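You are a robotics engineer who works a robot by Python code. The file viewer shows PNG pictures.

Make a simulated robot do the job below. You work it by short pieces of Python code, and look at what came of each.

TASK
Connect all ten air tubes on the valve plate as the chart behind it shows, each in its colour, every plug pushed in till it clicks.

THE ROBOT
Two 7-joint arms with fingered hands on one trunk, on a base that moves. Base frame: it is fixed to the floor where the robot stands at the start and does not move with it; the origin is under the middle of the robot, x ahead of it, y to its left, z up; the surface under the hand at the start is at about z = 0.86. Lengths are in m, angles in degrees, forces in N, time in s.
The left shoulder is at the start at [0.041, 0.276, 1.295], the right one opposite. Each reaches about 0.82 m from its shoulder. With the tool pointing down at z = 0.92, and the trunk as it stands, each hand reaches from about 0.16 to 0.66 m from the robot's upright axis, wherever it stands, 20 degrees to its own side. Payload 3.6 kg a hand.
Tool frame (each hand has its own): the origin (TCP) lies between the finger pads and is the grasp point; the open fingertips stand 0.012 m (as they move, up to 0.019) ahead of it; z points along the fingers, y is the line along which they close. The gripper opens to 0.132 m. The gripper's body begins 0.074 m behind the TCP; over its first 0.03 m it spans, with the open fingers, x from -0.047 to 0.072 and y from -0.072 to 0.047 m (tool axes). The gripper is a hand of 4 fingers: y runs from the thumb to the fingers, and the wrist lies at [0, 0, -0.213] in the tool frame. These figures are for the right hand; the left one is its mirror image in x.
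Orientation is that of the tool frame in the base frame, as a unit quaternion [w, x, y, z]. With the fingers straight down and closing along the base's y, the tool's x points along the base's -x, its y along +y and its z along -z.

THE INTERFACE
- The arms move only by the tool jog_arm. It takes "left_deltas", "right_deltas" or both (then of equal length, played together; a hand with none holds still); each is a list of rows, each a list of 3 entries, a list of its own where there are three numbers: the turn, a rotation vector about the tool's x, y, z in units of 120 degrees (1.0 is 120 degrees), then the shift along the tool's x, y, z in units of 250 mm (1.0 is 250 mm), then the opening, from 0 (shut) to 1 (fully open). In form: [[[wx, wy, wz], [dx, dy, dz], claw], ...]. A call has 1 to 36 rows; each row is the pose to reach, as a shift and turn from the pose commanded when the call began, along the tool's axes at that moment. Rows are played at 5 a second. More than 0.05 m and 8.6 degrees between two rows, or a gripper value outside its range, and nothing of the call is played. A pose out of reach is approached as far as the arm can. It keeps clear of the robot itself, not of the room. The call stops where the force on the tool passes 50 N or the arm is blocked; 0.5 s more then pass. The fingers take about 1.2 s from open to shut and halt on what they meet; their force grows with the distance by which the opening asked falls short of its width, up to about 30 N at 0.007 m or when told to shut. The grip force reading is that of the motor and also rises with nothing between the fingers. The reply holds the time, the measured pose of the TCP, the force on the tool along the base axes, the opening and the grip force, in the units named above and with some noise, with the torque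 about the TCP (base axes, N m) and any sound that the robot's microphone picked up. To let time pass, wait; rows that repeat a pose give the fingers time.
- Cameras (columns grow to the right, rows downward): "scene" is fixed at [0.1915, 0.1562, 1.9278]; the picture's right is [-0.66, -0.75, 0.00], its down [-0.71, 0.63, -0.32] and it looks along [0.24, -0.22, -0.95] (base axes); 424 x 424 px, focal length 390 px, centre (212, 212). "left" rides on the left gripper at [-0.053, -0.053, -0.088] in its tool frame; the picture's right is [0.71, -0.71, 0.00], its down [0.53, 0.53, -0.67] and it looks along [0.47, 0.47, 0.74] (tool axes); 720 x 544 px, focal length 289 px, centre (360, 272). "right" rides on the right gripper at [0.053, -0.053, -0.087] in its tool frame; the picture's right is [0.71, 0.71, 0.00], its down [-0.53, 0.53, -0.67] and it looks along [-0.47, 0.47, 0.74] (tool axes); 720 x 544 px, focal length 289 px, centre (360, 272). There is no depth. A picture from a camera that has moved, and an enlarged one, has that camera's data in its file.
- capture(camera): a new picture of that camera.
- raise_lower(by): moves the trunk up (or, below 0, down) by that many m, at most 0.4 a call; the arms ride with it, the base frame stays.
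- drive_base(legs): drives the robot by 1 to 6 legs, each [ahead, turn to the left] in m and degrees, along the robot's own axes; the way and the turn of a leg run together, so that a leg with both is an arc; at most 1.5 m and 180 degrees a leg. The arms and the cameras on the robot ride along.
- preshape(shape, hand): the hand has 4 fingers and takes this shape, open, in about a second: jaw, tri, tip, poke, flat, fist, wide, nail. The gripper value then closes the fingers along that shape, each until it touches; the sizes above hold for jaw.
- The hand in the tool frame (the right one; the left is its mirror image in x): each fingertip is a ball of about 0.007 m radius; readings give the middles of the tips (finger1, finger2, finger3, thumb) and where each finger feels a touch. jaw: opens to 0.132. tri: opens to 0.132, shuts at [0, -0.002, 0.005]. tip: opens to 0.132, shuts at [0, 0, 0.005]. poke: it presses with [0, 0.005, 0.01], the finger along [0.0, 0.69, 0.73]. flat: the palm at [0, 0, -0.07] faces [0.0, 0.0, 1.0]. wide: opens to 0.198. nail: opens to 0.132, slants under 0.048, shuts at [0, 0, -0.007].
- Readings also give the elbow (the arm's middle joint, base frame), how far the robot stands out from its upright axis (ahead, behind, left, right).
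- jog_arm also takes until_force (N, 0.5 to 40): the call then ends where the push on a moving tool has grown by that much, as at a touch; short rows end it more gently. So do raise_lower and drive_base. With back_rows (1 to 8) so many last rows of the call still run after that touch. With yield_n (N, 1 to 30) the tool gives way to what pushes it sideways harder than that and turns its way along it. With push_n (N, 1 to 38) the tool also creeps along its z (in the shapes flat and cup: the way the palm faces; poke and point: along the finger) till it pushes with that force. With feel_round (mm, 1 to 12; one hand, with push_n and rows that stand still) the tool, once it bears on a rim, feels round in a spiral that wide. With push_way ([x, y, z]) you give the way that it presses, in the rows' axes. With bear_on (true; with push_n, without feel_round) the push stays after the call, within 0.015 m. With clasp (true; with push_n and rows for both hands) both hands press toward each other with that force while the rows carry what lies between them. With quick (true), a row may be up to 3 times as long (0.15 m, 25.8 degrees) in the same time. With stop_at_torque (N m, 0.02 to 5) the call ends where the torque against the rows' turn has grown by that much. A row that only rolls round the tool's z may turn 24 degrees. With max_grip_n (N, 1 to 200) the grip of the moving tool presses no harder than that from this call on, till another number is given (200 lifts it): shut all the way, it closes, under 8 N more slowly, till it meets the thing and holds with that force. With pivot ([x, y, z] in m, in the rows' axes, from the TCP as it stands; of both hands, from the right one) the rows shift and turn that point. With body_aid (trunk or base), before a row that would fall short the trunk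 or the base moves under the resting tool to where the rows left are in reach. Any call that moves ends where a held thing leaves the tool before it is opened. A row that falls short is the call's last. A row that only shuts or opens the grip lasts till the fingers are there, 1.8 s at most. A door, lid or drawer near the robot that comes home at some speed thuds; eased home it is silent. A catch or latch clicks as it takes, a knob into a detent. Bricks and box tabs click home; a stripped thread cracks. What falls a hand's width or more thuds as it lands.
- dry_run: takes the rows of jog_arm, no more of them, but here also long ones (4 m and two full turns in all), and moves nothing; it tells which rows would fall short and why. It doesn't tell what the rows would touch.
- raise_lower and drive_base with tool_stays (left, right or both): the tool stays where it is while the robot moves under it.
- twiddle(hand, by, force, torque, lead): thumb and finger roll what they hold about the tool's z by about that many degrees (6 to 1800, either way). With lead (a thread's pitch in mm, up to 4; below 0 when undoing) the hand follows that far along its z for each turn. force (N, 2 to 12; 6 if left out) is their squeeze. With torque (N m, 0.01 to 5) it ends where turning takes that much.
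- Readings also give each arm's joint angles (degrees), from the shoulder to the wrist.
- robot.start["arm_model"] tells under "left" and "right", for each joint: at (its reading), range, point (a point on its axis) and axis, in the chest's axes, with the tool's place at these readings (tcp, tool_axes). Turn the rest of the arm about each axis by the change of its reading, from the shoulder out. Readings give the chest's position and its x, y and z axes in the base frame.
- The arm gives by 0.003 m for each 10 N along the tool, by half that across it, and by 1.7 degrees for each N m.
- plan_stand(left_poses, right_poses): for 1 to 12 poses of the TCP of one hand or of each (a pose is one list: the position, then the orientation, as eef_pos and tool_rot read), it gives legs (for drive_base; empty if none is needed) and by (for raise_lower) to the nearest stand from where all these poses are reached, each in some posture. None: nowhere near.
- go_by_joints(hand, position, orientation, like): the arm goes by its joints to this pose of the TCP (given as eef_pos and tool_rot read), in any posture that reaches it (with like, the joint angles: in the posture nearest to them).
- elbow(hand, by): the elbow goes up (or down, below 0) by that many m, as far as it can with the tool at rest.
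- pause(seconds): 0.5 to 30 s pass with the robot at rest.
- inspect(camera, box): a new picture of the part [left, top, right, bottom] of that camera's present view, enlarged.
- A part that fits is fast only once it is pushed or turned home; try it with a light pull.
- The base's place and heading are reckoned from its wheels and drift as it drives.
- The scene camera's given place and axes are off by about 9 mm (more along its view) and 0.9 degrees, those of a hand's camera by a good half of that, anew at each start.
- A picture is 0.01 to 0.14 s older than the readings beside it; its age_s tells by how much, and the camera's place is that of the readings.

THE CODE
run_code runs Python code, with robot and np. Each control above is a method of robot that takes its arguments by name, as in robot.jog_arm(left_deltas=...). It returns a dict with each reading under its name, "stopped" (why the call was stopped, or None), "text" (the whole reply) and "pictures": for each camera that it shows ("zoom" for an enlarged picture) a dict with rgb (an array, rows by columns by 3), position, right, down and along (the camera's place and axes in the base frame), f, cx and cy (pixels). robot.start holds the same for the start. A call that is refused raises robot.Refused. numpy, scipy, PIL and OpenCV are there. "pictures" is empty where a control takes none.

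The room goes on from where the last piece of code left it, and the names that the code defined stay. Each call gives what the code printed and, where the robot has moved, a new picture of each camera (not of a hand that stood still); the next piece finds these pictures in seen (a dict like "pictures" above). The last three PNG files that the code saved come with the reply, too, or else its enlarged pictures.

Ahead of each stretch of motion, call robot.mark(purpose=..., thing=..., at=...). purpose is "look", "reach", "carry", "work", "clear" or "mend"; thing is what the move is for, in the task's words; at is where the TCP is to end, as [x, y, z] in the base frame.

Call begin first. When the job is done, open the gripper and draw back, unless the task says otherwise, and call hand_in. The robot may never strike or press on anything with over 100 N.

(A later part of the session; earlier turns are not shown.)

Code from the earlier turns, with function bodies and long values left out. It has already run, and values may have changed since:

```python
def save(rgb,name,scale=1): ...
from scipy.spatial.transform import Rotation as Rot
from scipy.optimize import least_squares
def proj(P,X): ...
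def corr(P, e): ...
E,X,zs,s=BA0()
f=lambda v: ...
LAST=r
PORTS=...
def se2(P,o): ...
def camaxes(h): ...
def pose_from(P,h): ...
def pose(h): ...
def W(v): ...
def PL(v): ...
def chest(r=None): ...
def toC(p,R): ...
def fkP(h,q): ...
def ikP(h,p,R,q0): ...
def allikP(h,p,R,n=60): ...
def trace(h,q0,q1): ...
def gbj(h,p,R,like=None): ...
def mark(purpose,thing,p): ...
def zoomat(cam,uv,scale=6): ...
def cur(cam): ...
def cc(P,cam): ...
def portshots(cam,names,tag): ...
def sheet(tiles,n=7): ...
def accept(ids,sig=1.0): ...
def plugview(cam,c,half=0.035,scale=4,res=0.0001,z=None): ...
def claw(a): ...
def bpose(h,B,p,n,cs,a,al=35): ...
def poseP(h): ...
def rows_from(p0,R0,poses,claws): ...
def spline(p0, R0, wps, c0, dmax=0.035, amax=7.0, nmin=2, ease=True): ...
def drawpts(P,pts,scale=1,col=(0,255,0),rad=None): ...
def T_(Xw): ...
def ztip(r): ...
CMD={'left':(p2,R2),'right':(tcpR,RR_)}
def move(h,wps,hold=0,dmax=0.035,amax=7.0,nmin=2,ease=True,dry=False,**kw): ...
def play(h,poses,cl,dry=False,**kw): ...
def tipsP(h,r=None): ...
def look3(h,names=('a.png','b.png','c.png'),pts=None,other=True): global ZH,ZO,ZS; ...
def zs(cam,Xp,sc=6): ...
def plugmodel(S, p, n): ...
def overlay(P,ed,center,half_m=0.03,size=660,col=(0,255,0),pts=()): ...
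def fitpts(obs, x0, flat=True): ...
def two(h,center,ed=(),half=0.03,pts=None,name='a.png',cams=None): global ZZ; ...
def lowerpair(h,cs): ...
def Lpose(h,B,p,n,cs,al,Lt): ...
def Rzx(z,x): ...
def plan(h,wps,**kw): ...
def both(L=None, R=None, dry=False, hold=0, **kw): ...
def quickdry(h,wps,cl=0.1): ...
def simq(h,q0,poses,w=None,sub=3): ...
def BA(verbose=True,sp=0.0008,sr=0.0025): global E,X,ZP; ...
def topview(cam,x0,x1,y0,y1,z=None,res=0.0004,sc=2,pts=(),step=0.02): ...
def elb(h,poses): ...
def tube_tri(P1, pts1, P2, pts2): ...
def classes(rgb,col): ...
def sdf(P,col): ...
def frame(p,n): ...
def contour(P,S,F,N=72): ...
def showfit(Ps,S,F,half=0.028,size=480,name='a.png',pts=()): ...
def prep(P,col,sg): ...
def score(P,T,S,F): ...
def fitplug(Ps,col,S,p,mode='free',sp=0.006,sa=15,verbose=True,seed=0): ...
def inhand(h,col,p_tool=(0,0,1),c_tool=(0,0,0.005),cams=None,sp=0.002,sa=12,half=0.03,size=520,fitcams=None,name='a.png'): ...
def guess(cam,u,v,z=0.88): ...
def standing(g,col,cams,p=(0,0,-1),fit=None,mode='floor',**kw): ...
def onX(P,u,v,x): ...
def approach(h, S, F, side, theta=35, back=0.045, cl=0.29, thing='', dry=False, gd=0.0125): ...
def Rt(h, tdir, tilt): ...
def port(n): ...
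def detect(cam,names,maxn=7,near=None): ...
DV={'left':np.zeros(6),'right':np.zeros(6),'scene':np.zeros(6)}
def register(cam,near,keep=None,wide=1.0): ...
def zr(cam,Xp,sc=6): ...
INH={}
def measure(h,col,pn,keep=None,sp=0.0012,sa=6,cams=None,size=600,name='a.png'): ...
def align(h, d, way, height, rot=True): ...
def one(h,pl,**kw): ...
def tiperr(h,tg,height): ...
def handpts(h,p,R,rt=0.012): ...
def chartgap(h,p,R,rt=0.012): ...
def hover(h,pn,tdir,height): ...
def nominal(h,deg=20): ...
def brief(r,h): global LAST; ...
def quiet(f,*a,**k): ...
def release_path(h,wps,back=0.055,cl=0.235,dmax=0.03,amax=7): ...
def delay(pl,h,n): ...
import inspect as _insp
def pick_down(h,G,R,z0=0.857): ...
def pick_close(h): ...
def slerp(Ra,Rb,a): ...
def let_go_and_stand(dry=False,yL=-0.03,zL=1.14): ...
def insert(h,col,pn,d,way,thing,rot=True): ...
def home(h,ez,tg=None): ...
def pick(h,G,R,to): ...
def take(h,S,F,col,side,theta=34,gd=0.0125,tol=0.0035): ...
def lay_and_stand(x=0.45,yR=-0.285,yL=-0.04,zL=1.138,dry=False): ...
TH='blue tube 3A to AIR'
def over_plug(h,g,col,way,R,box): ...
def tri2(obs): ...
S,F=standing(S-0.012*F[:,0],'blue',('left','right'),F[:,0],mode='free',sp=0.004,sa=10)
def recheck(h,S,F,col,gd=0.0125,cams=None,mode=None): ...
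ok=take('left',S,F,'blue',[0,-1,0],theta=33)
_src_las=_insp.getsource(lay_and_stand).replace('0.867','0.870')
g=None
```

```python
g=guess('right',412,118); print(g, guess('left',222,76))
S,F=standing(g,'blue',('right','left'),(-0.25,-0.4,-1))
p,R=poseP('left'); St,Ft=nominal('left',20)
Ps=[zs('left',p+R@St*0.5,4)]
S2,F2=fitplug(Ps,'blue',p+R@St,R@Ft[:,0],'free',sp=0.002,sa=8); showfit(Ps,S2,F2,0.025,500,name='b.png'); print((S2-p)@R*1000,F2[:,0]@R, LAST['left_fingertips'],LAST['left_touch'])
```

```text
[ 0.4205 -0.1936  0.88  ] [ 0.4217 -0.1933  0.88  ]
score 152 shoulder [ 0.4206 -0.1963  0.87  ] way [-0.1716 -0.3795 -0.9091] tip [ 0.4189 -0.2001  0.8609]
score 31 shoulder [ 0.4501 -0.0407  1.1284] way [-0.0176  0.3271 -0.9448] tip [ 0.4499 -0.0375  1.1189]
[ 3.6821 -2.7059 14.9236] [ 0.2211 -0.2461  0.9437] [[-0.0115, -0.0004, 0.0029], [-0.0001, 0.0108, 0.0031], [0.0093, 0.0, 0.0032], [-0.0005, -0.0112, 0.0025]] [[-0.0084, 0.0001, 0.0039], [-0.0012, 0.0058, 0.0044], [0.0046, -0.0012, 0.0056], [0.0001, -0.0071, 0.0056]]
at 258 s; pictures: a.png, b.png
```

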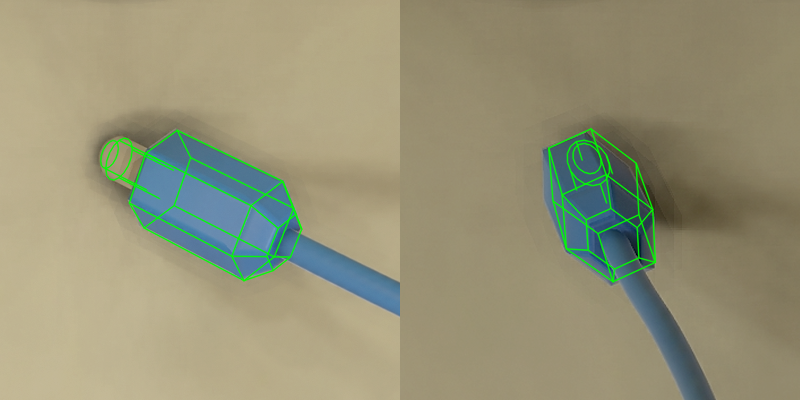

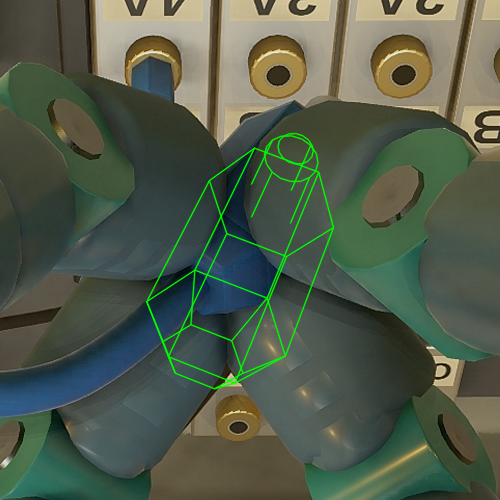

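```python
ok=take('right',S,F,'blue',[0.15,1,0],theta=35,gd=0.011); print(ok, LAST['left_width'])
```

```text
right elbow min [ 0.354 -0.582  1.246] max [ 0.43  -0.483  1.325] q end [  76.   43. -105.  116.   73.  -48.   54.] q6 range -49.0 -42.0 q2min 43.0
tool z [-0.0908  0.213  -0.9728]
12 rows; every row is in reach
right fingertips at the last pose, as now bent (base frame): [[0.331, -0.232, 0.896], [0.424, -0.273, 0.882], [0.38, -0.365, 0.862], [0.287, -0.323, 0.875]]
t 260.3 
  right [ 0.424 -0.193  0.884] F [ 0.5  0.7 -0.4] w 0.039 grip 0.1 q [77, 44, -105, 117, 74, -48, 54] elb [ 0.43 -0.48  1.24]
  right err mm [-0.9  1.8 -0.8] deg [0.06 0.25 0.13]
[[0.026, -0.0005, 0.0056], [0.0002, 0.026, 0.0047], [-0.0268, -0.0005, 0.0052], [0.0006, -0.0259, 0.0051]]
score 94 shoulder [ 0.4189 -0.1941  0.8699] way [-0.1728 -0.4132 -0.8941] tip [ 0.4172 -0.1983  0.861 ]
grasp point in tool [ 1.1 -0.1  4.7] angle 37.1
t 262.5 
  right [ 0.424 -0.193  0.884] F [-0.1 -0.5  0.8] w 0.0161 grip 12.5 q [77, 44, -105, 117, 74, -48, 54] elb [ 0.43 -0.48  1.24]
  right err mm [-1.   1.8 -0.7] deg [0.04 0.23 0.14]
[[0.01, 0.0, 0.0028], [0.0001, 0.0097, 0.0027], [-0.012, 0.0004, 0.003], [-0.0001, -0.0113, 0.0027]]
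True 0.0149
at 263 s; pictures: scene, right, a.png
```

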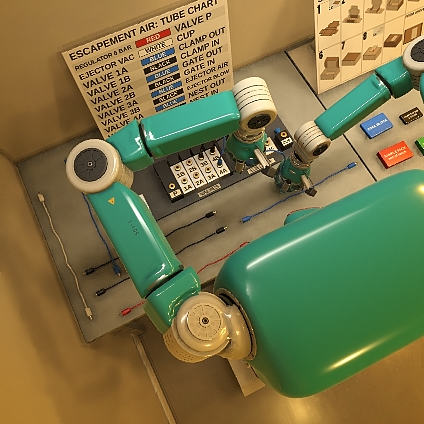

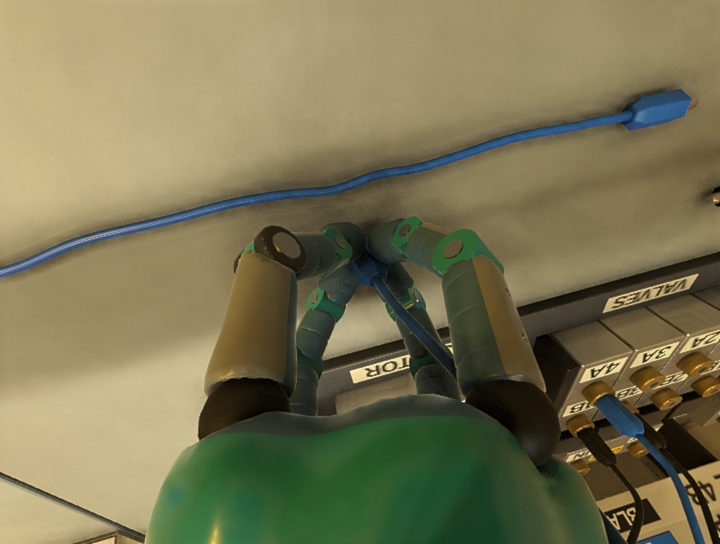

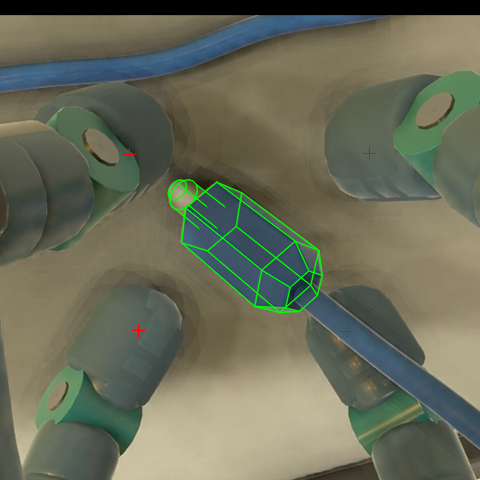

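```python
CMD['right']=poseP('right'); CMD['left']=poseP('left')
pR,RR=CMD['right']
Rq=plan('right',[(np.array([0.44,-0.23,1.0]),Rt('right',[0,1],12),0),(np.array([0.452,-0.205,1.14]),Rt('right',[0,1],0),0)],dmax=0.02,amax=5)
Lq=plan('left',[(np.array([0.453,-0.035,1.02]),Rt('left',[0,-1],14),0),(np.array([0.455,-0.055,0.903]),Rt('left',[0,-1],22),0)],dmax=0.019,amax=5)
elb('left',Lq[0]); rr=both(L=Lq,R=Rq,dry=True)
if 'every row' in rr['text']:
    mark('mend',TH,[0.455,-0.055,0.895]); r=both(L=Lq,R=Rq,hold=1)
    p,R=poseP('left'); save(np.hstack([zs('left',p+R@[0,0,0.012],4)['rgb'],zs('right',p+R@[0,0,0.012],6)['rgb']]),'a.png')
```

```text
left elbow min [0.421 0.246 1.136] max [0.477 0.314 1.303] q end [ 55.  33. -77. 110.  61. -64.  43.] q6 range -97.0 -64.0 q2min 31.0
16 rows; every row is in reach
left fingertips at the last pose, as now bent (base frame): [[0.414, -0.18, 0.904], [0.429, -0.182, 0.903], [0.431, -0.171, 0.898], [0.419, -0.165, 0.898]]
right fingertips at the last pose, as now bent (base frame): [[0.376, -0.312, 1.138], [0.389, -0.315, 1.138], [0.386, -0.331, 1.138], [0.371, -0.326, 1.138]]
t 266.0 
  left [ 0.458 -0.052  0.905] F [ 0.9 -0.4  0.2] w 0.0148 grip 13.1 q [56, 34, -76, 111, 62, -65, 44] elb [0.42 0.32 1.13]
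  right [ 0.453 -0.207  1.14 ] F [ 0.1 -0.1 -0.2] w 0.016 grip 12.4 q [110, 55, -91, 124, 110, -74, 39] elb [ 0.4  -0.48  1.42]
  left err mm [-0.2  1.5  0.2] deg [ 0.4  -0.04 -0.05]
  right err mm [ 2.  -1.4 -0.4] deg [ 0.23 -0.05 -0.05]
at 266 s; pictures: scene, right, left, a.png
```

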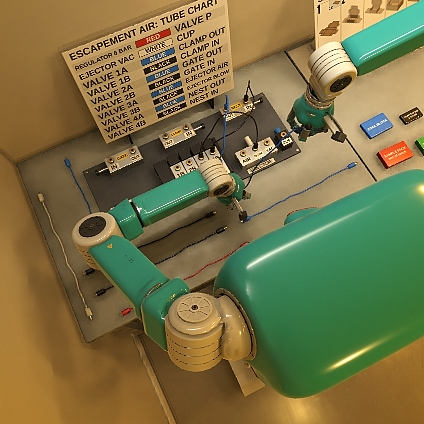

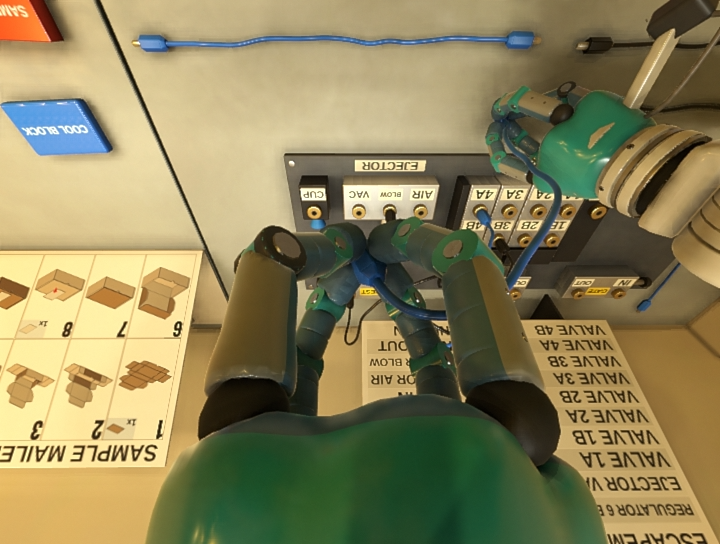

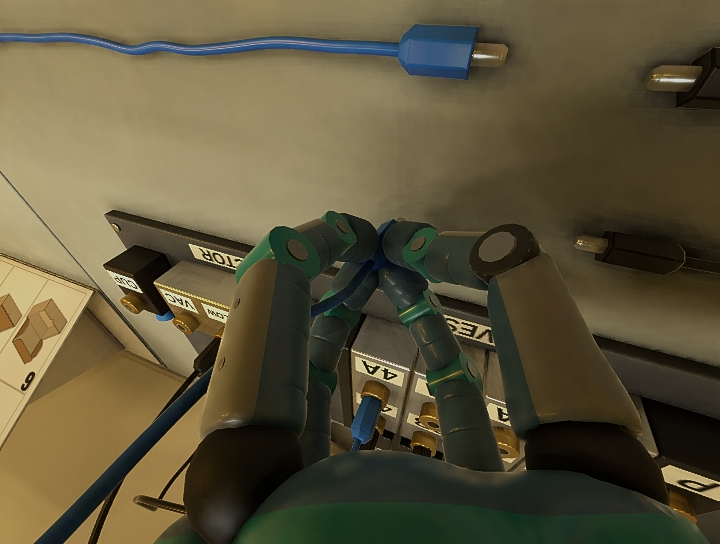

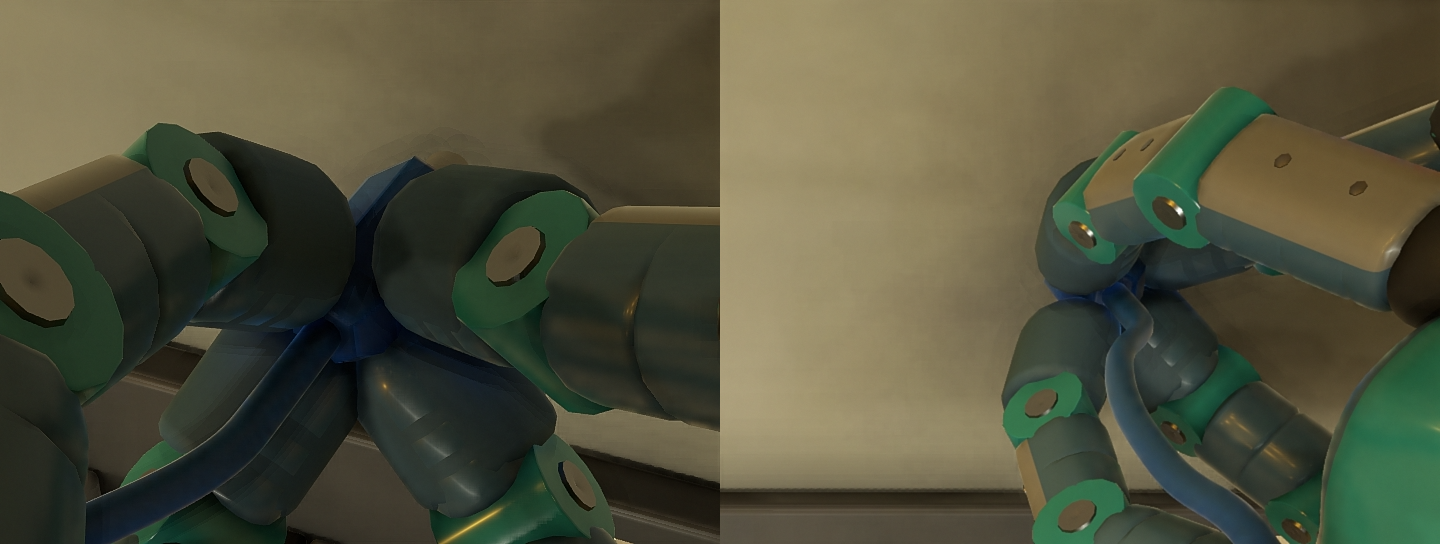

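```python
h='left'; CMD[h]=poseP(h); p,R=CMD[h]
r=one(h,([(p-[0,0,0.003*i],R) for i in range(1,6)],[0]*5),until_force=1.5)
CMD[h]=poseP(h)
r=one(h,([CMD[h]]*3,[0.17,0.25,0.29]))
p,R=poseP(h); g=np.array([p[0],p[1],0.882])
Ps=[zs('left',g,3),zs('right',g,6)]
S,F=fitplug(Ps,'blue',g-[0,0,0.012],[0,0.1,-1],'floor',sp=0.005,sa=15); showfit(Ps,S,F,0.04,480,pts=tipsP(h))
print('grasp point in tool',((S-0.011*F[:,0]-p)@R*1000).round(1),'angle',np.degrees(np.arccos(F[:,0]@R[:,2])).round(1))
```

```text
t 267.5 STOP: stopped in row 5 (left hand): the force on the tool changed by as much as was asked; the commanded pose now li
  left [ 0.456 -0.051  0.893] F [0.2 0.4 0.3] w 0.0148 grip 12.8 q [55, 33, -76, 110, 60, -65, 43] elb [0.42 0.31 1.13]
  left err mm [1.8 0.4 5. ] deg [ 0.03  0.13 -0.01]
t 269.1 
  left [ 0.456 -0.053  0.892] F [-0.3 -0.3 -0.6] w 0.0375 grip 0.0 q [55, 33, -76, 110, 60, -64, 43] elb [0.42 0.31 1.13]
  left err mm [-2.3 -0.1 -0.7] deg [0.06 0.03 0.04]
score 145 shoulder [ 0.452  -0.0635  0.8702] way [-0.1416 -0.2218 -0.9648] tip [ 0.4506 -0.0657  0.8606]
grasp point in tool [-2.6  1.6 13.8] angle 11.7
at 269 s; pictures: scene, left, a.png
```

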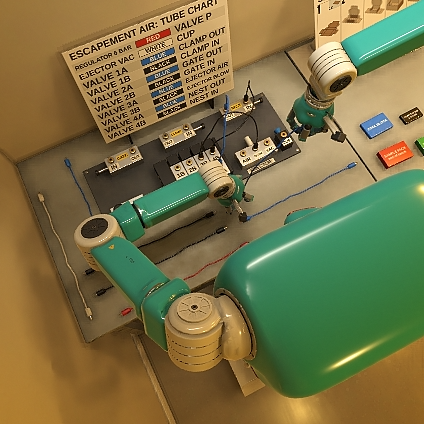

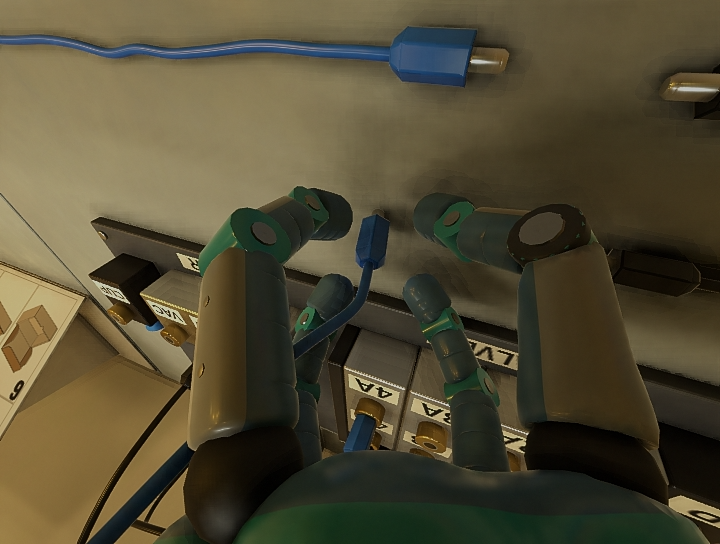

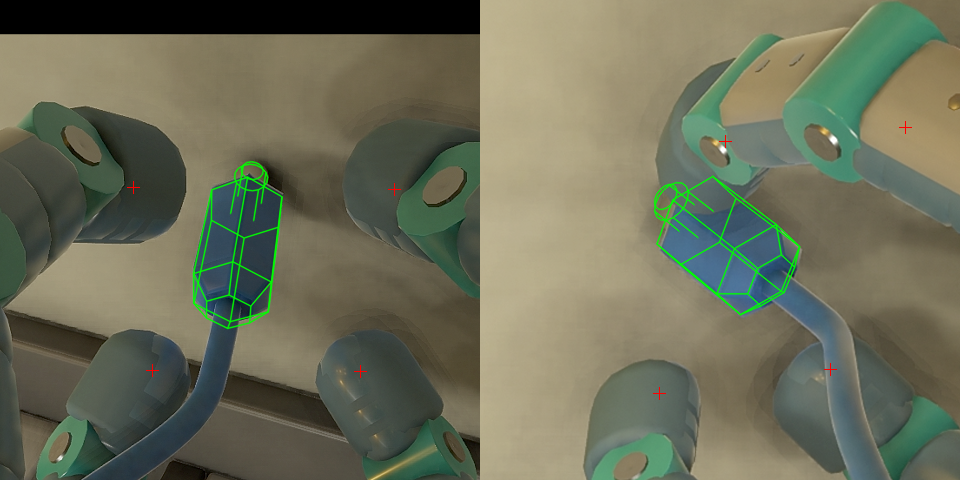

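```python
r=approach('left',S,F,[0,-1,0],theta=19,back=0.004,cl=0.25,thing=TH,gd=0.011)
if r:
    S,F=recheck('left',S,F,'blue',gd=0.011); p,R=poseP('left'); e=(S-0.011*F[:,0]-p)@R-[0,0,0.005]
    if np.abs(e).max()<0.0035: r=one('left',([CMD['left']]*3,[0.15,0,0]),max_grip_n=13); print(r['left_fingertips'],r['left_touch'])
```

```text
left elbow min [0.401 0.314 1.115] max [0.416 0.33  1.128] q end [ 49.  35. -74. 104.  72. -54.  30.] q6 range -62.0 -54.0 q2min 33.0
tool z [-0.1234 -0.5272 -0.8408]
5 rows; every row is in reach
left fingertips at the last pose, as now bent (base frame): [[0.402, -0.191, 0.894], [0.436, -0.2, 0.888], [0.442, -0.17, 0.869], [0.407, -0.161, 0.875]]
t 270.5 
  left [ 0.456 -0.058  0.887] F [ 0.4  0.8 -0.5] w 0.0318 grip 0.1 q [50, 35, -73, 105, 72, -54, 31] elb [0.41 0.33 1.11]
  left err mm [0.6 0.  1.3] deg [-0.28 -0.15  0.23]
[[-0.0226, 0.0004, 0.005], [-0.001, 0.0219, 0.0053], [0.0219, 0.0006, 0.0051], [-0.0002, -0.0229, 0.0056]]
score 94 shoulder [ 0.4524 -0.0631  0.8702] way [-0.1045 -0.2254 -0.9687] tip [ 0.4514 -0.0653  0.8605]
grasp point in tool [ 0.4 -1.1  5.9] angle 19.2
t 272.6 
  left [ 0.455 -0.058  0.887] F [0.3 0.3 0.7] w 0.0105 grip 12.8 q [50, 35, -73, 105, 72, -54, 31] elb [0.41 0.33 1.11]
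  left err mm [0.4 0.1 1.3] deg [-0.27 -0.16  0.22]
[[-0.0116, 0.0001, 0.0048], [0.0004, 0.0104, 0.0039], [0.0111, 0.0, 0.0051], [0.0009, -0.0099, 0.0039]] [[-0.007, 0.0012, 0.0039], [-0.0008, 0.0066, 0.004], [0.0073, -0.0018, 0.0045], [0.0014, -0.0061, 0.0052]]
at 273 s; pictures: scene, left, a.png
```

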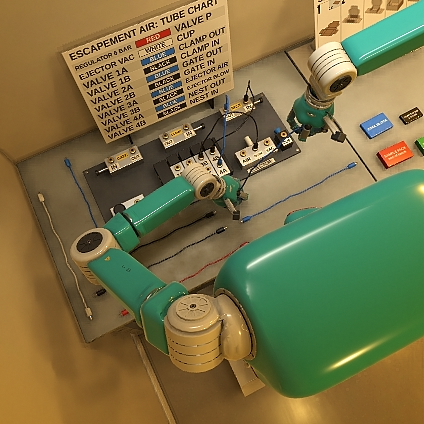

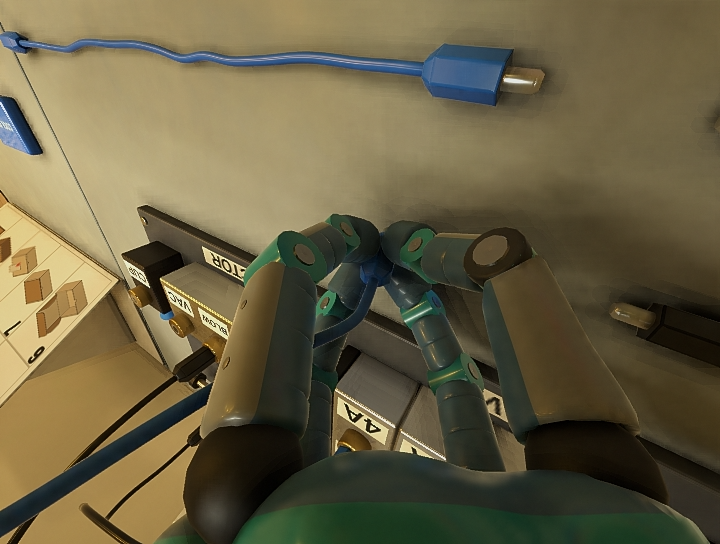

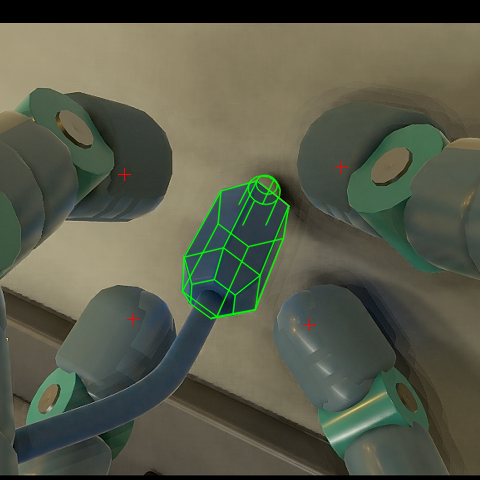

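```python
INH['left']=nominal('left',17); INH['right']=nominal('right',22)
CMD['left']=poseP('left'); CMD['right']=poseP('right')
hp,hR=hover('left','3A',[0.05,-1],0.026); pL,RL_=CMD['left']
Lq=plan('left',[(pL+[0.005,0.008,0.055],slerp(RL_,hR,0.4),0),(np.array([0.52,-0.015,0.985]),hR,0),(hp,hR,0)],dmax=0.015,amax=5)
RRo=Rt('right',[0.2,1],28); pR,RR=CMD['right']
Rq=plan('right',[(np.array([0.505,-0.225,1.02]),RRo,0)],dmax=0.014,amax=4)
print(hp,len(Lq[0]),len(Rq[0])); elb('left',Lq[0]); elb('right',Rq[0]); rr=both(L=Lq,R=Rq,dry=True)
if 'every row' in rr['text']:
    mark('carry',TH,hp); r=both(L=Lq,R=Rq,hold=1)
    d,way,S=measure('left','blue','3A',sp=0.002,sa=9)
```

```text
[ 0.563  -0.0128  0.962 ] 15 11
left elbow min [0.403 0.314 1.118] max [0.445 0.332 1.201] q end [ 65.  37. -70.  96.  77. -70.  29.] q6 range -72.0 -55.0 q2min 35.0
right elbow min [ 0.374 -0.564  1.324] max [ 0.4   -0.487  1.423] q end [ 83.  65. -96. 122.  91. -39.  34.] q6 range -71.0 -39.0 q2min 55.0
15 rows; every row is in reach
left fingertips at the last pose, as now bent (base frame): [[0.53, -0.171, 0.959], [0.546, -0.174, 0.96], [0.549, -0.16, 0.954], [0.534, -0.157, 0.956]]
right fingertips at the last pose, as now bent (base frame): [[0.423, -0.343, 1.021], [0.435, -0.349, 1.021], [0.43, -0.361, 1.014], [0.416, -0.354, 1.014]]
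t 276.3 
  left [ 0.563 -0.013  0.961] F [ 0.4 -0.2  0.1] w 0.0105 grip 13.6 q [65, 37, -69, 97, 78, -71, 29] elb [0.45 0.32 1.19]
  right [ 0.506 -0.226  1.019] F [ 0.2 -0.6  0.3] w 0.016 grip 13.2 q [84, 66, -95, 122, 91, -40, 35] elb [ 0.37 -0.57  1.32]
  left err mm [ 0.2 -1.3 -1.4] deg [-0.23 -0.03 -0.13]
  right err mm [0.9 0.6 0.3] deg [-0.08 -0.18 -0.33]
left ports ['3A', '2A', '1A', 'P', 'AIR', 'CIN', 'VAC'] dv [ 0.2 -0.4 -0.5] [0.08 0.09 0.08] res 0.04
right ports ['3A', '2A', '2B', '1A', 'P', 'AIR', 'COUT'] dv [-2.   0.6 -0.7] [ 0.14  0.   -0.11] res 0.12
score 75 shoulder [ 0.5624 -0.0166  0.9448] way [-0.0312 -0.0919 -0.9953] tip [ 0.5621 -0.0175  0.9349]
tip-port mm [-1.  -3.7 25.7] lean deg [-1.8 -5.3] in tool [ 1.2 -1.4 15.8] [ 0.122 -0.17   0.978]
at 276 s; pictures: scene, right, left, a.png
```

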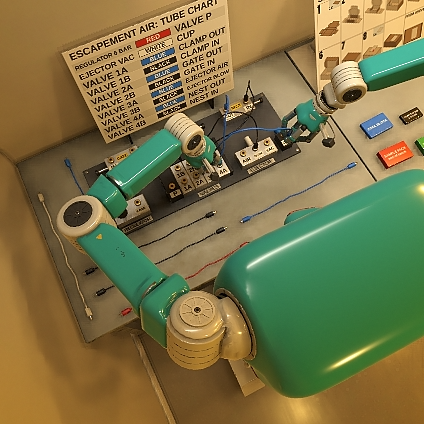

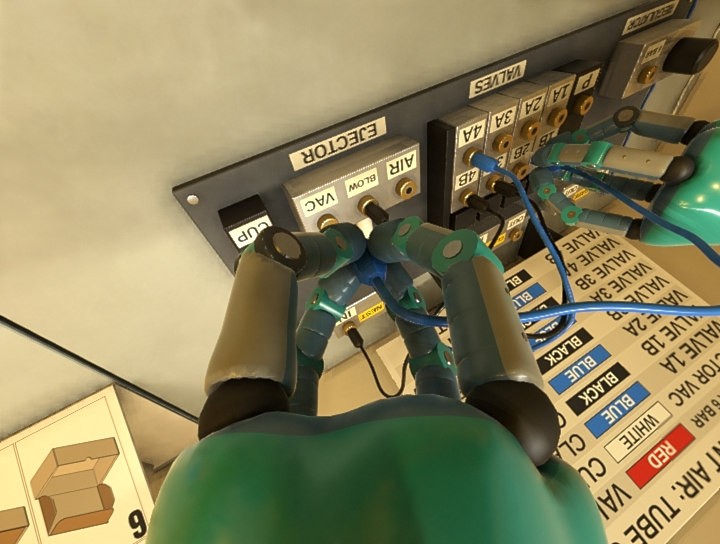

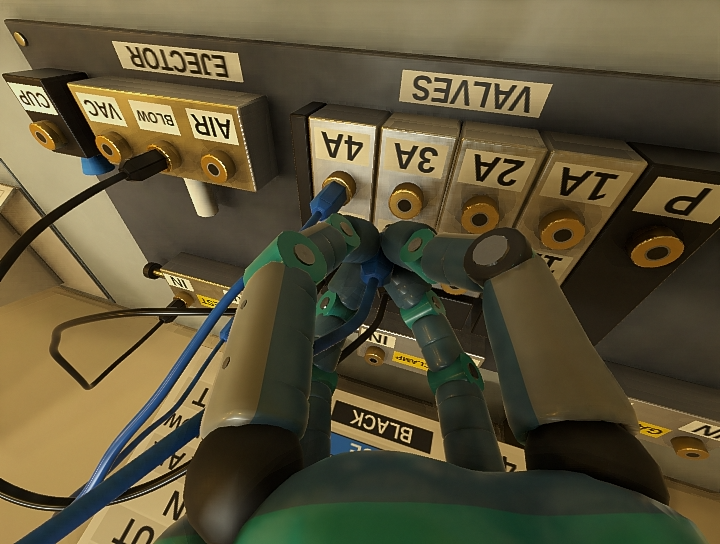

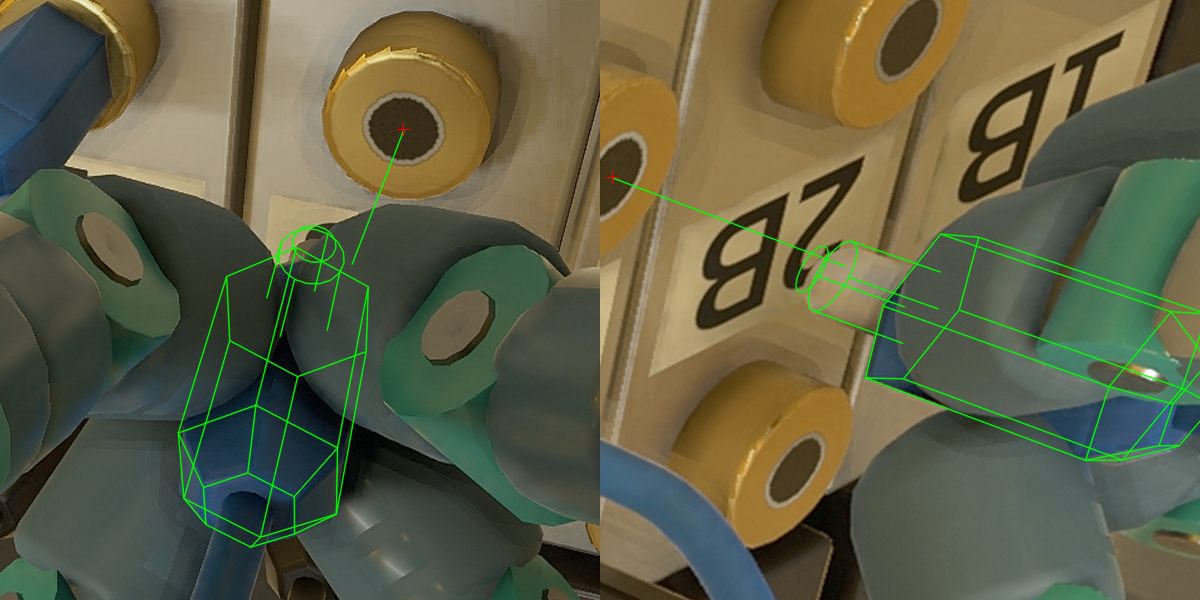

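```python
ok=insert('left','blue','3A',d,way,TH)
```

```text
t 277.5 
  left [ 0.564 -0.012  0.939] F [-0.  -0.3  0.3] w 0.0105 grip 13.3 q [66, 34, -73, 95, 74, -72, 32] elb [0.45 0.3  1.19]
  left err mm [-0.7  1.2  0.6] deg [0.05 0.21 0.01]
tip-port mm [ 0.3 -0.3  4.8] lean deg [-0.4 -0.3] in tool [ 1.3 -1.2 15.6] [ 0.114 -0.171  0.979]
t 279.4 STOP: stopped in row 5 (left hand): the force on the tool changed by as much as was asked; the commanded pose now li
  left [ 0.565 -0.012  0.931] F [-2.5 -0.2  1.7] w 0.0105 grip 12.8 q [66, 34, -73, 94, 73, -72, 31] elb [0.45 0.3  1.18]
  left err mm [-0.6 -0.6  2.7] deg [ 0.07  0.16 -0.01]
tip-port by arm mm [ 0.2 -1.9 -2.9]
t 281.3  heard: snap
  left [ 0.563 -0.012  0.923] F [-6.1  0.8 19.1] w 0.0115 grip 13.0 q [65, 33, -74, 94, 72, -71, 31] elb [0.45 0.3  1.17]
  left err mm [1.2 0.3 7.9] deg [-0.28 -0.38 -0.15]
tip-port by arm mm [  1.5  -1.7 -11.3]
SNAP
at 281 s; pictures: scene, left, b.png
```

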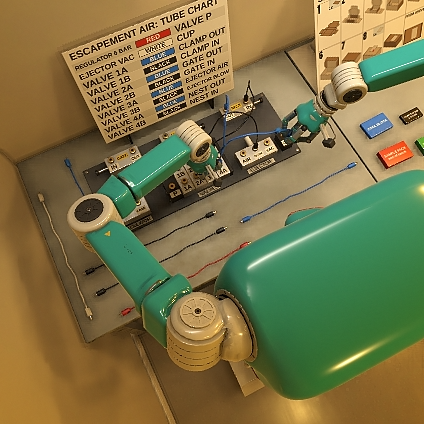

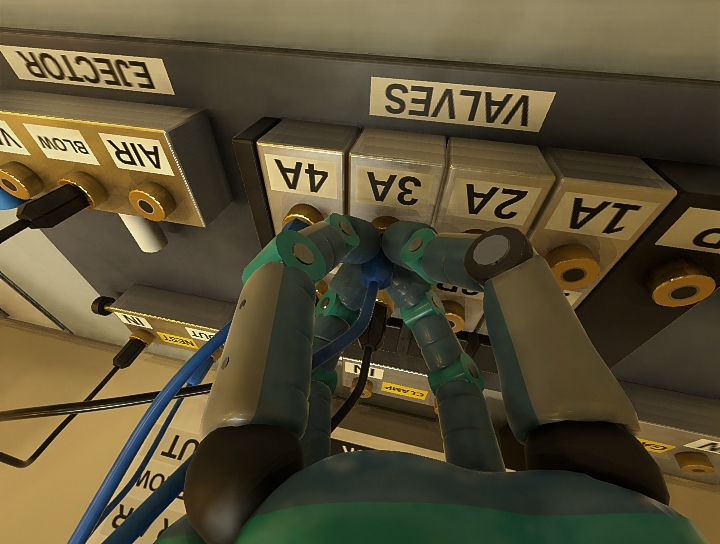

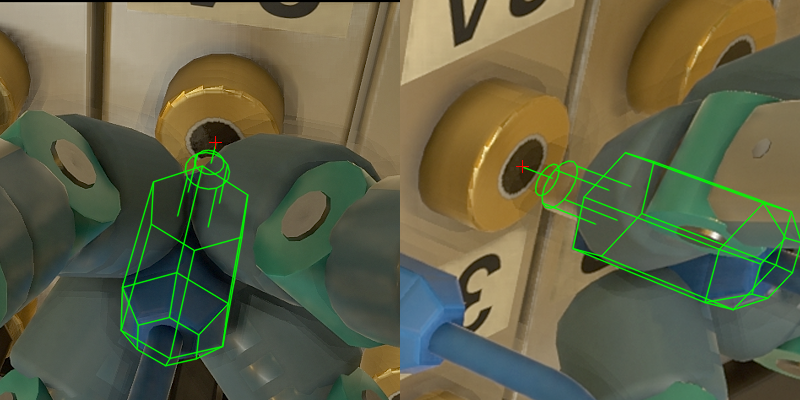

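```python
CMD['right']=poseP('right'); pR,RR=CMD['right']
INH['right']=nominal('right',24)
for td in ([1,0.15],[1,0.3]):
    hp,hR=hover('right','AIR',td,0.03)
    Rq=plan('right',[(np.array([0.515,-0.17,1.0]),slerp(RR,hR,0.7),0),(hp+[-0.012,0,0.012],hR,0),(hp,hR,0)],dmax=0.015,amax=6)
    elb('right',Rq[0]); print(len(Rq[0]),quickdry('right',Rq[0]+[hover('right','AIR',td,-0.02)]))
print(robot.start['arm_model']['right'])
```

```text
right elbow min [ 0.375 -0.563  1.239] max [ 0.452 -0.42   1.324] q end [ 78.  32. -88. 107.  52. -74. 134.] q6 range -75.0 -39.0 q2min 32.0
15 every row is in reach
right elbow min [ 0.375 -0.562  1.244] max [ 0.45  -0.43   1.324] q end [ 78.  34. -89. 108.  53. -69. 126.] q6 range -71.0 -39.0 q2min 34.0
14 every row is in reach
{'at': [90.72, 71.06, -65.79, 124.63, -70.33, 93.32, 164.47], 'range': [[-66.0, 170.0], [-23.0, 147.0], [-147.0, 147.0], [2.0, 144.0], [-164.0, 164.0], [-115.0, 115.0], [-172.0, 172.0]], 'point': [[0.0189, -0.2145, 0.0015], [0.0389, -0.2766, 0.021], [0.0941, -0.3486, 0.044], [0.2441, -0.498, 0.1049], [0.295, -0.4173, 0.1203], [0.3472, -0.2289, 0.1319], [0.3475, -0.2289, 0.0769]], 'axis': [[-0.0003, -0.9553, 0.2955], [0.0134, -0.2955, -0.9552], [0.5893, -0.7694, 0.2463], [-0.3435, 0.0373, 0.9384], [0.2668, 0.9619, 0.0594], [-0.9635, 0.2675, -0.0047], [0.0049, 0.0002, -1.0]], 'slides': [False, False, False, False, False, False, False], 'tcp': [0.3483, -0.2289, -0.081], 'tool_axes': [[-1.0, -0.0002, -0.0049], [-0.0002, 1.0, 0.0002], [0.0049, 0.0002, -1.0]]}
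at 281 s; pictures: scene
```

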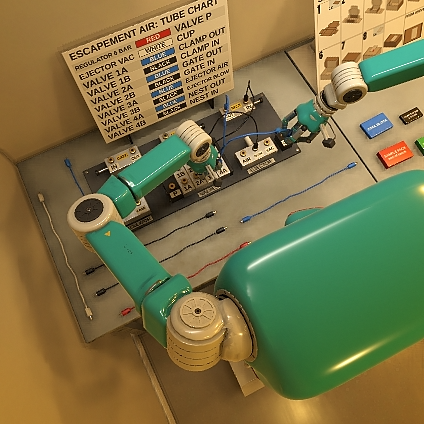

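```python
td=[1,0.15]; hp,hR=hover('right','AIR',td,0.03)
Rq=plan('right',[(np.array([0.515,-0.17,1.0]),slerp(RR,hR,0.7),0),(hp+[-0.012,0,0.012],hR,0),(hp,hR,0)],dmax=0.015,amax=6)
Lq=release_path('left',[(np.array([0.54,0.052,0.995]),Rt('left',[0.05,-1],25),0.235)],dmax=0.025)
elb('left',Lq[0]); rr=both(L=Lq,R=delay(Rq,'right',3),dry=True)
if 'every row' in rr['text']:
    mark('carry',TH,hp); r=both(L=Lq,R=delay(Rq,'right',3),hold=1)
    d,way,S=measure('right','blue','AIR',sp=0.0025,sa=9)
```

```text
left elbow min [0.402 0.297 1.179] max [0.45  0.398 1.206] q end [ 58.  53. -63. 110.  83. -65.  24.] q6 range -74.0 -65.0 q2min 33.0
18 rows; every row is in reach
left fingertips at the last pose, as now bent (base frame): [[0.526, -0.1, 0.995], [0.541, -0.103, 0.994], [0.544, -0.09, 0.988], [0.53, -0.087, 0.988]]
right fingertips at the last pose, as now bent (base frame): [[0.515, -0.271, 0.965], [0.513, -0.285, 0.966], [0.5, -0.284, 0.959], [0.502, -0.268, 0.96]]
t 286.2 
  left [0.542 0.054 0.996] F [-0.5 -0.1  1. ] w 0.0299 grip 0.1 q [58, 53, -62, 111, 83, -66, 24] elb [0.4 0.4 1.2]
  right [ 0.561 -0.13   0.964] F [0.9 0.  0.1] w 0.0153 grip 13.3 q [79, 32, -88, 108, 53, -74, 135] elb [ 0.45 -0.42  1.24]
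  left err mm [0.  1.2 0.1] deg [0.19 0.04 0.15]
  right err mm [ 1.   0.6 -0.9] deg [-0.17 -0.09  0.16]
right ports ['AIR'] dv [-1.8  1.6  0.1] [-0.08 -0.08 -0.02] res 0.02
left ports ['AIR', 'VAC', '2A', '2B', 'COUT', 'GOUT'] dv [-0.1 -0.4 -0.3] [0.08 0.02 0.12] res 0.06
score 90 shoulder [ 0.5635 -0.1312  0.9508] way [ 0.1531  0.0136 -0.9881] tip [ 0.565  -0.1311  0.9409]
tip-port mm [ 1.9 -1.4 31.8] lean deg [8.8 0.8] in tool [-2.7 -1.9 14.2] [-0.189 -0.181  0.965]
at 286 s; pictures: scene, right, left, a.png
```

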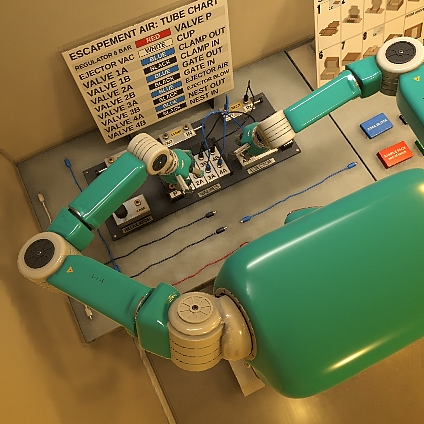

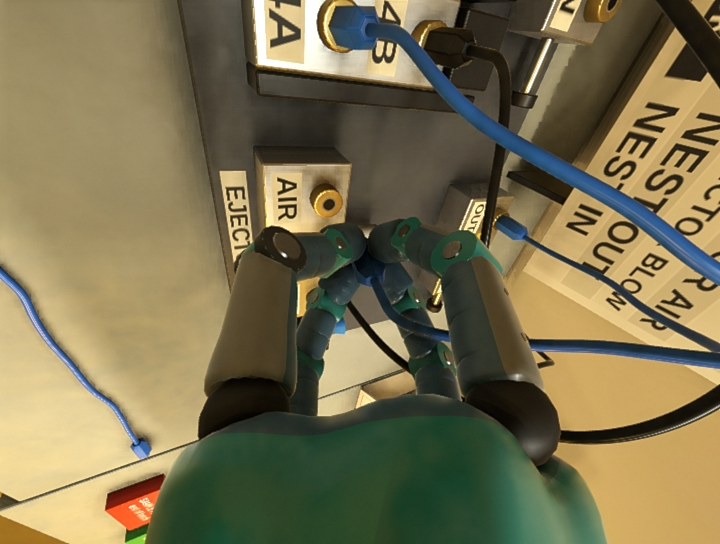

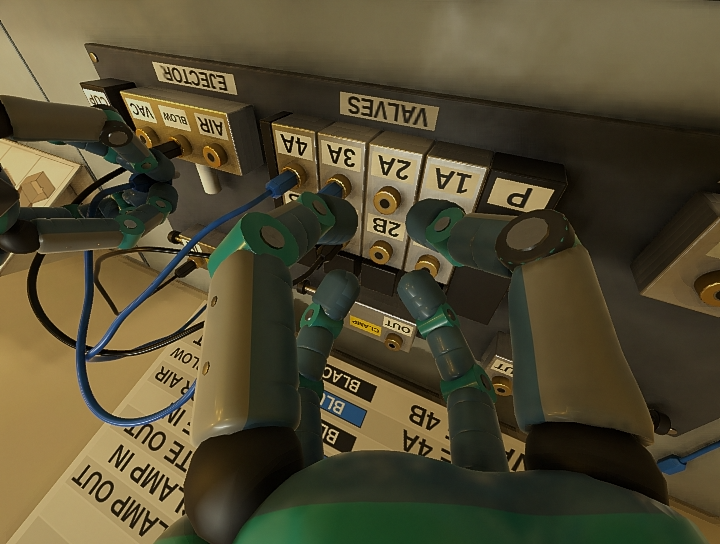

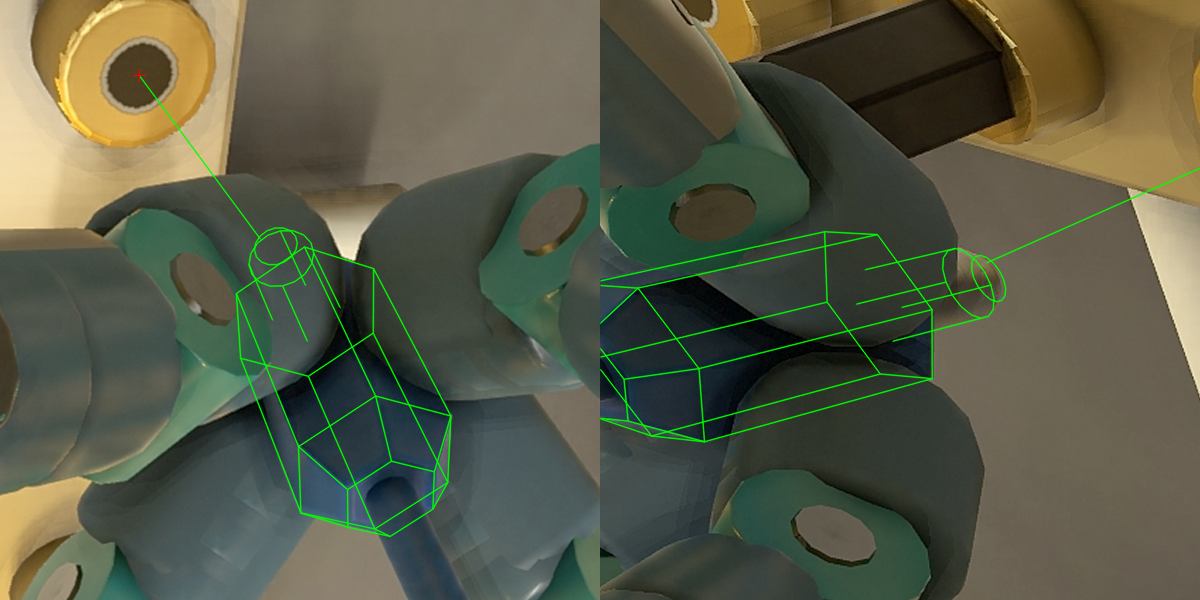

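```python
REGAT={c:cur(c)['position'] for c in ('left','right')}
def register(cam,near,keep=None,wide=1.0):
    ob=detect(cam,PORTS,near=near); pos=cur(cam)['position']
    close=cam in REGAT and np.linalg.norm(pos-REGAT[cam])<0.06
    base=DV[cam].copy() if close else np.zeros(6)
    sd=np.array([0.001]*3+[0.003]*3)*wide*(0.6 if close else 1)
    def f(y):
        return np.concatenate([y]+[(proj(corr(Z,E[cam]+base+y*sd),X[n])-c)/sc/0.00015 for n,Z,c,sc in ob])
    s=least_squares(f,np.zeros(6),loss='soft_l1'); DV[cam]=base+s.x*sd; REGAT[cam]=pos
    print(cam,'ports',[o[0] for o in ob],'dv',(DV[cam][:3]*1000).round(1),np.degrees(DV[cam][3:]).round(2),'res',np.abs(s.fun[6:]*0.15).max().round(2) if ob else None)
    return ob
ok=insert('right','blue','AIR',d,way,TH)
```

```text
t 288.1 
  right [ 0.563 -0.127  0.938] F [ 0.3  0.1 -0.5] w 0.0153 grip 12.8 q [77, 29, -87, 99, 62, -71, 126] elb [ 0.46 -0.41  1.23]
  right err mm [-0.6  1.   0. ] deg [ 0.   -0.09 -0.16]
tip-port mm [1.  1.5 4.4] lean deg [0.6 0.4] in tool [-2.5 -2.1 14. ] [-0.178 -0.179  0.968]
t 289.0 
  right [ 0.563 -0.128  0.936] F [-0.3  0.1 -0.5] w 0.0153 grip 12.8 q [77, 29, -88, 99, 62, -71, 126] elb [ 0.45 -0.41  1.23]
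  right err mm [ 0.5 -0.4 -0.6] deg [-0.04 -0.06 -0.16]
tip-port by arm mm [ 1.3 -1.4  2.1]
t 290.0 
  right [ 0.561 -0.128  0.935] F [-0.1 -0.  -0.3] w 0.0153 grip 12.9 q [76, 29, -88, 99, 62, -71, 126] elb [ 0.45 -0.41  1.23]
  right err mm [ 0.2  0.9 -0.3] deg [-0.02 -0.02 -0.13]
tip-port by arm mm [0.2 1.  2. ]
t 291.3 
  right [ 0.562 -0.13   0.931] F [1.5 1.4 3.8] w 0.0155 grip 12.9 q [76, 29, -88, 99, 62, -70, 126] elb [ 0.45 -0.41  1.22]
  right err mm [-0.2  0.9  2.4] deg [ 0.3   0.08 -0.07]
tip-port by arm mm [-0.4  0.4 -2.3]
t 293.0  heard: snap
  right [ 0.563 -0.129  0.921] F [ 0.2 -0.4 14.2] w 0.0167 grip 13.3 q [76, 29, -89, 98, 61, -69, 126] elb [ 0.45 -0.41  1.22]
  right err mm [0.8 1.  8.1] deg [ 0.43 -0.13 -0.05]
tip-port by arm mm [  0.7   0.5 -11.1]
SNAP
at 293 s; pictures: scene, right, b.png
```

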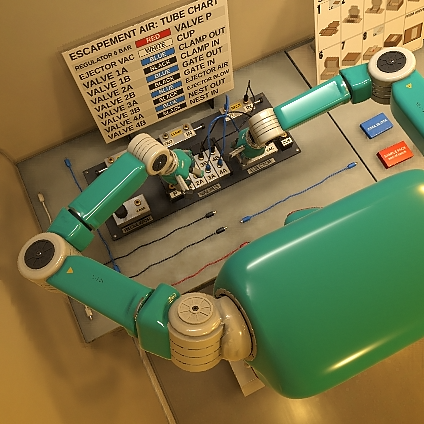

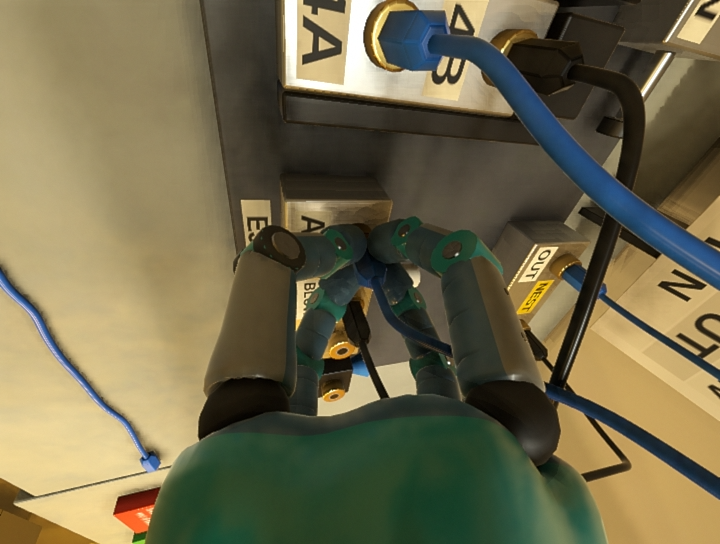

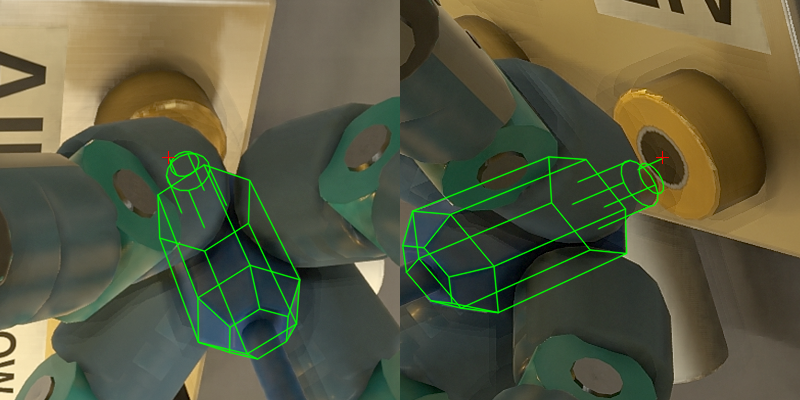

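```python
print({k:LAST[k] for k in LAST if k.startswith('robot') or k.startswith('trunk') or k.startswith('stands') or k.startswith('chest')})
B0=np.array([0.1155,-0.064,0])
def emu(pose,psi):
    Rz=Rot.from_euler('z',-psi,degrees=True).as_matrix(); return (B0+Rz@(pose[0]-B0),Rz@pose[1])
def ppose(h,pn,td,lean=18,z=0.921):
    return (np.array([*port(pn)[:2],z]),Rt(h,td,lean))
CMD['left']=poseP('left'); CMD['right']=poseP('right')
cases=[('right','CIN',[0.3,1]),('right','2B',[1,0]),('right','2A',[1,0]),('right','1A',[1,0]),('right','COUT',[0.3,1]),('right','P',[1,0]),('right','P',[0,1]),
       ('left','1B',[0,-1]),('left','GIN',[0.3,-1]),('left','GOUT',[0.3,-1]),('left','COUT',[0.3,-1]),('left','CIN',[0.3,-1]),('left','REG',[0,-1]),('left','REG',[1,0])]
import re
for h,pn,td in cases:
    o=[]
    for psi in (0,6,12,18,24):
        T=emu(ppose(h,pn,td),psi); t=quickdry(h,[(T[0]+[0,0,0.08],T[1]),T])
        m=re.search(r'([0-9.]+) m',t); o.append('ok' if 'every row' in t else (m.group(1) if m else t[:30]))
    print(h,pn,td,o)
```

```text
{'trunk travel left (down, up)': [-0.544, 0.132], 'robot x, y, heading': [0.0938, -0.0933, -17.0], 'stands out': [0.483, 0.25, 0.539, 0.397], 'chest position': [0.0969, -0.0946, 1.2653], 'chest axes': [[0.956, -0.2934, -0.0049], [0.2934, 0.956, -0.0002], [0.0047, -0.0013, 1.0]]}
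right CIN [0.3, 1] ['0.012', 'ok', 'ok', 'ok', 'ok']
right 2B [1, 0] ['0.024', 'ok', 'ok', 'ok', 'ok']
right 2A [1, 0] ['0.02', 'ok', 'ok', 'ok', 'ok']
right 1A [1, 0] ['0.07', '0.022', 'ok', 'ok', 'ok']
right COUT [0.3, 1] ['0.047', '0.015', '0.01', 'ok', 'ok']
right P [1, 0] ['0.041', '0.003', '0.016', 'ok', 'ok']
right P [0, 1] ['0.053', 'ok', 'ok', 'ok', 'ok']
left 1B [0, -1] ['ok', 'ok', 'ok', 'ok', 'ok']
left GIN [0.3, -1] ['ok', 'ok', '0.07', '0.028', '0.055']
left GOUT [0.3, -1] ['ok', 'ok', '0.048', '0.025', '0.052']
left COUT [0.3, -1] ['ok', 'ok', '0.005', '0.034', '0.064']
left CIN [0.3, -1] ['ok', '0.027', '0.021', '0.052', '0.142']
left REG [0, -1] ['ok', 'ok', 'ok', 'ok', 'ok']
left REG [1, 0] ['ok', 'ok', 'ok', 'ok', 'ok']
at 293 s; pictures: scene
```

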